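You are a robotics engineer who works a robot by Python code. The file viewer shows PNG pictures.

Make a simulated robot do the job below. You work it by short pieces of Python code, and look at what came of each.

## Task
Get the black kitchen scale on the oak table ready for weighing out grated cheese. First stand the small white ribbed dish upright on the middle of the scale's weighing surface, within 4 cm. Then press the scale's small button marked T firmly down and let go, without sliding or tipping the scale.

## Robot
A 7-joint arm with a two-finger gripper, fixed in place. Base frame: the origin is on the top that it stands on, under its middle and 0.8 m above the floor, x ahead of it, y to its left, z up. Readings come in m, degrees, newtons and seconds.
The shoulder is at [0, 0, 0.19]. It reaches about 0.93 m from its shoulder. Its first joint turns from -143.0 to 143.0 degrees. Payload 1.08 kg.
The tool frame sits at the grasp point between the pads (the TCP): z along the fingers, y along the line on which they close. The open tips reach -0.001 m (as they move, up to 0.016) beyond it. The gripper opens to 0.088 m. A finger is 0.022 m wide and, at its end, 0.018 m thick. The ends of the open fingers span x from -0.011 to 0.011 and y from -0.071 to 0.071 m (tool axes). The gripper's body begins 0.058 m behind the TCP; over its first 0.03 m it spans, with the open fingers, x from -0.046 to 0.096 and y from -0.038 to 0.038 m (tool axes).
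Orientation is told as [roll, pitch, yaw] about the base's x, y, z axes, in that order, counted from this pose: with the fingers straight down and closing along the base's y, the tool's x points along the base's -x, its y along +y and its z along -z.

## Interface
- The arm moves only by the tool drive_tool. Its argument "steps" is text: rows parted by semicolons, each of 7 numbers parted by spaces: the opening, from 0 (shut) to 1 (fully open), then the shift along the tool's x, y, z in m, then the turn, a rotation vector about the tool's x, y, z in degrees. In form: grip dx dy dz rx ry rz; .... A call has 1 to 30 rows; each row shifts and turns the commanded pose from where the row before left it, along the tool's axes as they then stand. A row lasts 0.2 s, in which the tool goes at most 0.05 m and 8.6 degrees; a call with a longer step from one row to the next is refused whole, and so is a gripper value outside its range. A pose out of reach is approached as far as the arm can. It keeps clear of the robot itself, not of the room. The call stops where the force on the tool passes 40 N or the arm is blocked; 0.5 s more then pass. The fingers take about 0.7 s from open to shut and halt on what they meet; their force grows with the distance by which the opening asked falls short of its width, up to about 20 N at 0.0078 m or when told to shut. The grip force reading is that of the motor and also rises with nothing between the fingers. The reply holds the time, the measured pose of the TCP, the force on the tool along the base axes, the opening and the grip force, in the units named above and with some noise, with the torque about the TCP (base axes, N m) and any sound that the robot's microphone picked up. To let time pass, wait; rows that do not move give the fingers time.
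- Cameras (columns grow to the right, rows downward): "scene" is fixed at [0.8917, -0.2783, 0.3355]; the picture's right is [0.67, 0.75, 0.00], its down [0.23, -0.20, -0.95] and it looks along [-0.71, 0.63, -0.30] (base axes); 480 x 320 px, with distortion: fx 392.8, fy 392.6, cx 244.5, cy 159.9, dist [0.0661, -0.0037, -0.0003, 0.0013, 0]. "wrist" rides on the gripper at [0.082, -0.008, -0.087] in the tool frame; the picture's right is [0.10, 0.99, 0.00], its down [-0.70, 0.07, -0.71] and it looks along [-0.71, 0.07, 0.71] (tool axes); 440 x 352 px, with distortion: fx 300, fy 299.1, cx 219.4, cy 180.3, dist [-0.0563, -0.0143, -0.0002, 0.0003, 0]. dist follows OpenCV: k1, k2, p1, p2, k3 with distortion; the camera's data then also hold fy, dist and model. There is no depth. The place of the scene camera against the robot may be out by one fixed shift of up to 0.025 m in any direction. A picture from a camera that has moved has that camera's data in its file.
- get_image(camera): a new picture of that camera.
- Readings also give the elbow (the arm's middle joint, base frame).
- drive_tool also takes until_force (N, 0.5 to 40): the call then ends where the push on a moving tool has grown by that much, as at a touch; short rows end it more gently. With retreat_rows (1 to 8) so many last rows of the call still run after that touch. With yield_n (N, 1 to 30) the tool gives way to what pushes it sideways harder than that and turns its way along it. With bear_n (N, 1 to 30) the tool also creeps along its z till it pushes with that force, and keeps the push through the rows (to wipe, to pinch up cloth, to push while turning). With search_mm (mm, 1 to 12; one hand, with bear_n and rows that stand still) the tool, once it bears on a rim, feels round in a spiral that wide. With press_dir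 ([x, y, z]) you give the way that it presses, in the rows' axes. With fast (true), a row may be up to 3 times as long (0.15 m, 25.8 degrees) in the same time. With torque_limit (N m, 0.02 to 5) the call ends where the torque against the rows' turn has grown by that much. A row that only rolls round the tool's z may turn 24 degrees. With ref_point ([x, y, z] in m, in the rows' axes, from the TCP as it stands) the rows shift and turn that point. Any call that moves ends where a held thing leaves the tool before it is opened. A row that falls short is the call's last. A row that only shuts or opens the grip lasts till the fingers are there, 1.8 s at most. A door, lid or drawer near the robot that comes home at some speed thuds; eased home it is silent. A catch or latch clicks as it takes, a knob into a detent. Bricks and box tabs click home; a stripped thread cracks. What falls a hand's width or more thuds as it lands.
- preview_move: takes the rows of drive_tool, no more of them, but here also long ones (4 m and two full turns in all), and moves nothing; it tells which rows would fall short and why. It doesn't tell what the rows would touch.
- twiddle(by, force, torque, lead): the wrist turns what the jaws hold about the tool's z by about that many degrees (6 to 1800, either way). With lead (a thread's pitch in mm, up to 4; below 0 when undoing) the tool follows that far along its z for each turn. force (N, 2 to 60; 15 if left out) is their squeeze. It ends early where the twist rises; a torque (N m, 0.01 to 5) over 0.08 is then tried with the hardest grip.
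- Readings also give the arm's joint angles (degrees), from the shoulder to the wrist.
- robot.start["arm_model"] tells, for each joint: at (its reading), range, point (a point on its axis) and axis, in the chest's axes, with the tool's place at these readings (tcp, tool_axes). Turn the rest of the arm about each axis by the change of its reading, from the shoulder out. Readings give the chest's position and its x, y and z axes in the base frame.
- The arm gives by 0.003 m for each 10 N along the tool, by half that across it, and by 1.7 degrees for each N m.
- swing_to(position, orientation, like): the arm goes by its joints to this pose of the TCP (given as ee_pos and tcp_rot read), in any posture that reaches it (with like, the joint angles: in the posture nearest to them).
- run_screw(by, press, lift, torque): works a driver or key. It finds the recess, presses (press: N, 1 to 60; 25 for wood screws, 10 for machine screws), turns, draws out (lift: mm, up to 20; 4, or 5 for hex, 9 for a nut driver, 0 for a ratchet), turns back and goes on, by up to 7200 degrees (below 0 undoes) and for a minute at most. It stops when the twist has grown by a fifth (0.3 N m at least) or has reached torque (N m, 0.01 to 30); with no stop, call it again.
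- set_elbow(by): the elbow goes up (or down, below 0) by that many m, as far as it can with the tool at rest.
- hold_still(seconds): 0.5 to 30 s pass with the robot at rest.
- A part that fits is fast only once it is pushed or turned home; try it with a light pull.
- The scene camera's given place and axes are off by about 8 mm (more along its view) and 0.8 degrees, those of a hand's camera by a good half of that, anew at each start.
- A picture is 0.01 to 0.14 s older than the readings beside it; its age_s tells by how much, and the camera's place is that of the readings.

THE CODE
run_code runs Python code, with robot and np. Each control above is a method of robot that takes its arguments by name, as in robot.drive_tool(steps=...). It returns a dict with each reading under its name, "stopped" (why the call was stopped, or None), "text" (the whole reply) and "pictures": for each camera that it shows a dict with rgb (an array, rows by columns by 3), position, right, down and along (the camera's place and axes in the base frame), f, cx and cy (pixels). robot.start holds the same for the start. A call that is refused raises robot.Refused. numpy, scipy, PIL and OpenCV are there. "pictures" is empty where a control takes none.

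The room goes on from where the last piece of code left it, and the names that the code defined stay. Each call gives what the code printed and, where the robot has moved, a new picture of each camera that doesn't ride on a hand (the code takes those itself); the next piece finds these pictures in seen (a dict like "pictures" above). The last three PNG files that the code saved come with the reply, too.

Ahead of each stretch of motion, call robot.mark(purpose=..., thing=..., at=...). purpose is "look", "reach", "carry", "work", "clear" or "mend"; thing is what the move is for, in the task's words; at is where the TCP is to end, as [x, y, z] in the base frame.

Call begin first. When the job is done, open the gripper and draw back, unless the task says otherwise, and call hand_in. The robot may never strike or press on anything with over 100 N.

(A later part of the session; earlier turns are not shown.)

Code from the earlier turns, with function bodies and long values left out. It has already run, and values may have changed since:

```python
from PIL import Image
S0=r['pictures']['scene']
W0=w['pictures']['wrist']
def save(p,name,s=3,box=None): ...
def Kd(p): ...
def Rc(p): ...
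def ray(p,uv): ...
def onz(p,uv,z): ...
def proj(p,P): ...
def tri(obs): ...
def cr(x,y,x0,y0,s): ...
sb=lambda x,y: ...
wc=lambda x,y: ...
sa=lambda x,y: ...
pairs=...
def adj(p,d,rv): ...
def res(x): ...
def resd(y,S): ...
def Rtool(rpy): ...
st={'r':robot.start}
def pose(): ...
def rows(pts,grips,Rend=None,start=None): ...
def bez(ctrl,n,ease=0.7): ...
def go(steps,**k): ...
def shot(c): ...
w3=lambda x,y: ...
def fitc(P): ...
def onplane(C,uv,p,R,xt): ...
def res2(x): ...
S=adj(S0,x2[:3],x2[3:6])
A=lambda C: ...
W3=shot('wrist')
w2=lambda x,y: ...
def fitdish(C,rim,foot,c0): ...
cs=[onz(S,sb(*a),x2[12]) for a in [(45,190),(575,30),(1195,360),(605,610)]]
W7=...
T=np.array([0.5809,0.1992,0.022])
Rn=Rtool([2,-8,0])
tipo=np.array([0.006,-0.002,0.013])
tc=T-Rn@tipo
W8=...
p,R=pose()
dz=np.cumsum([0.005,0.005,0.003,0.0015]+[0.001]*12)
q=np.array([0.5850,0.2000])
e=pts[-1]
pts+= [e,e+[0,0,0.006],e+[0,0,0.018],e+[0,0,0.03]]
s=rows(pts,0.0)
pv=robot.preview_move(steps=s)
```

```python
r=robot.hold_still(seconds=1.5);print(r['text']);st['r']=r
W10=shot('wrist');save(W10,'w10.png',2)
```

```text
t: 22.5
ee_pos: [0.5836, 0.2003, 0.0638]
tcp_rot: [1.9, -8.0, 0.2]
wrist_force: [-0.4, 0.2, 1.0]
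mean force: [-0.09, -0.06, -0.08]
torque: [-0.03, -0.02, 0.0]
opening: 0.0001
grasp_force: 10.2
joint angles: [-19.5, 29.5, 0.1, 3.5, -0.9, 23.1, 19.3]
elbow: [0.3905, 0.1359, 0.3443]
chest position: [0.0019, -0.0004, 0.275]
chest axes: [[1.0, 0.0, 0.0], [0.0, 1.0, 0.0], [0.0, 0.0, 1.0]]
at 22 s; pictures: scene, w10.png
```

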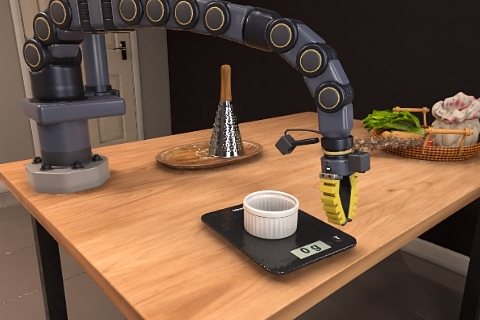

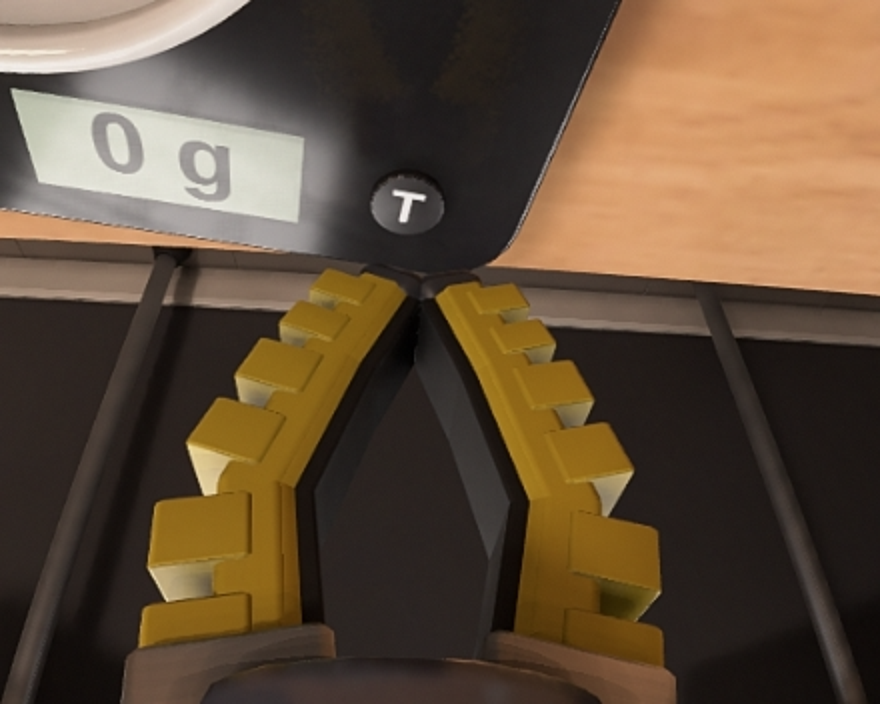

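```python
p,R=pose(); end=np.array([0.545,0.185,0.20])
s=rows(bez([p,p+[-0.005,0,0.07],end],6),[0.1,0.3,0.55,0.8,1,1])
pv=robot.preview_move(steps=s);print(pv['text'])
if 'every row' in pv['text']:
    robot.mark(purpose='clear',thing='black kitchen scale',at=[float(v) for v in end])
    go(s)
SF=shot('scene');save(SF,'sf.png',3)
s6=lambda x,y:cr(x,y,185,120,6)
rimF=[s6(*a) for a in [(348,492),(375,455),(440,428),(510,421),(590,432),(655,463),(686,505)]]
footF=[s6(*a) for a in [(360,655),(400,690),(460,711),(520,716),(590,708),(650,680)]]
print('rim',fitc([onz(S,u,0.0195+0.0456) for u in rimF]),'foot',fitc([onz(S,u,0.0205) for u in footF]),'scale middle',np.mean(cs,0))
d=np.abs(SF['rgb'].astype(float)-S0['rgb'].astype(float)).mean(2)
Image.fromarray(np.clip(d*4,0,255).astype(np.uint8)).resize((960,640)).save('diff.png')
```

```text
every row is in reach
t: 24.0
ee_pos: [0.5454, 0.1854, 0.2017]
tcp_rot: [2.0, -8.3, 0.1]
wrist_force: [-0.2, 0.1, 0.7]
torque: [0.0, 0.01, 0.02]
opening: 0.0874
grasp_force: 0.2
joint angles: [-19.1, 20.2, 0.0, 10.3, -0.9, 23.2, 19.1]
elbow: [0.3488, 0.1207, 0.4761]
joints allow a turn about the tool's z of: [150.0, -190.0]
chest position: [0.0019, -0.0004, 0.275]
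chest axes: [[1.0, 0.0, 0.0], [0.0, 1.0, 0.0], [0.0, 0.0, 1.0]]
rim (array([0.4847, 0.1507, 0.0447]), np.float64(0.0013445272602718042)) foot (array([0.4865, 0.1478, 0.0418]), np.float64(0.000219739185064581)) scale middle [0.4914 0.1518 0.0195]
at 24 s; pictures: scene, sf.png, diff.png
```

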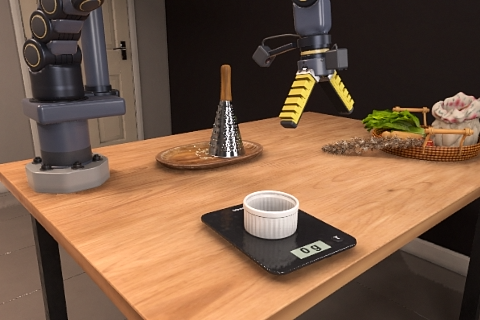

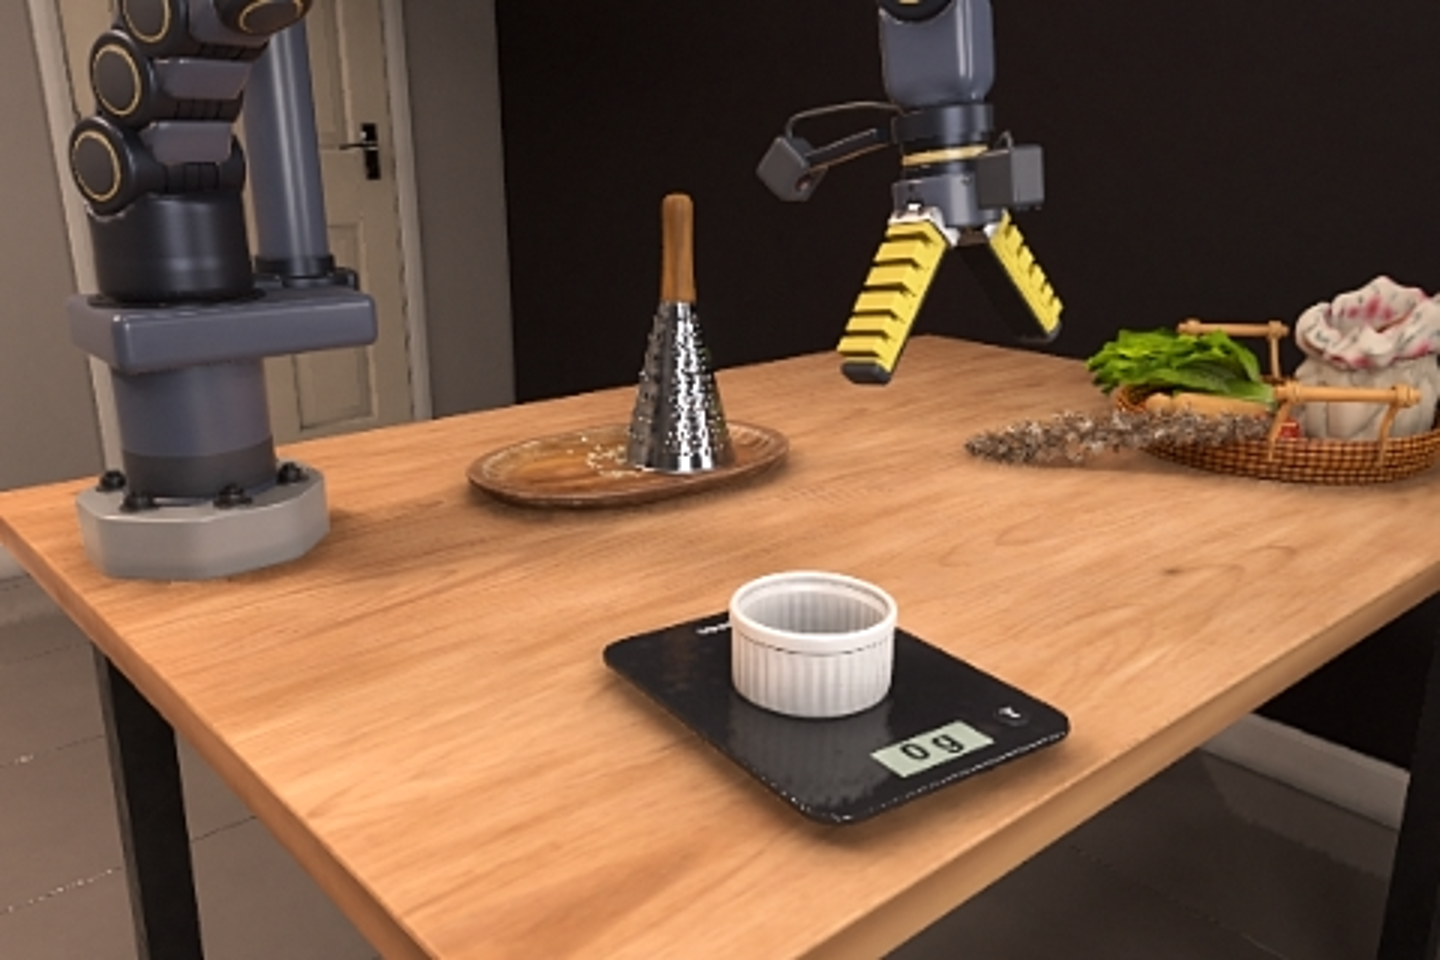

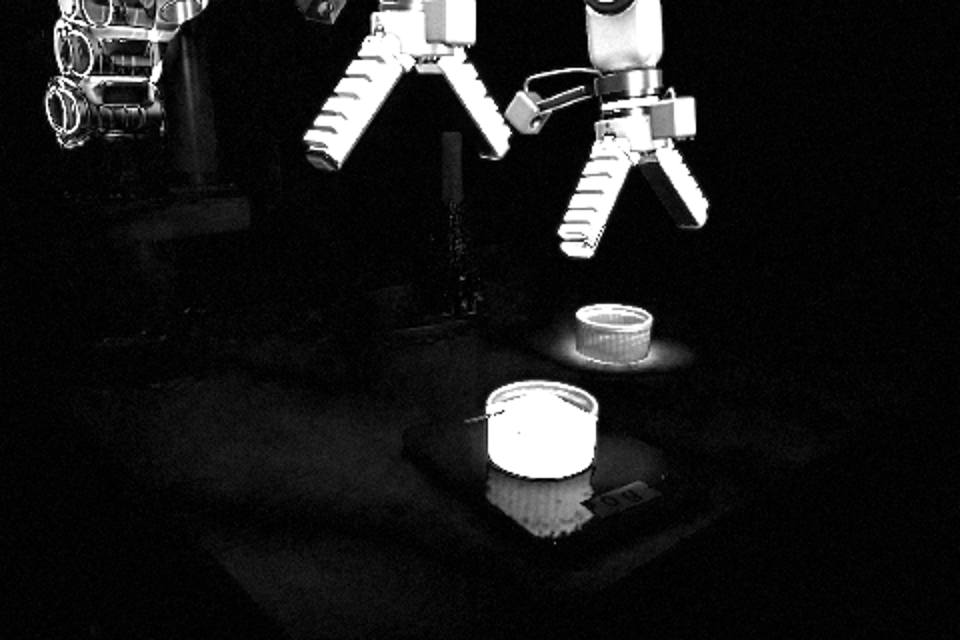

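Request:
hand_in()

```text
Handed in.
```

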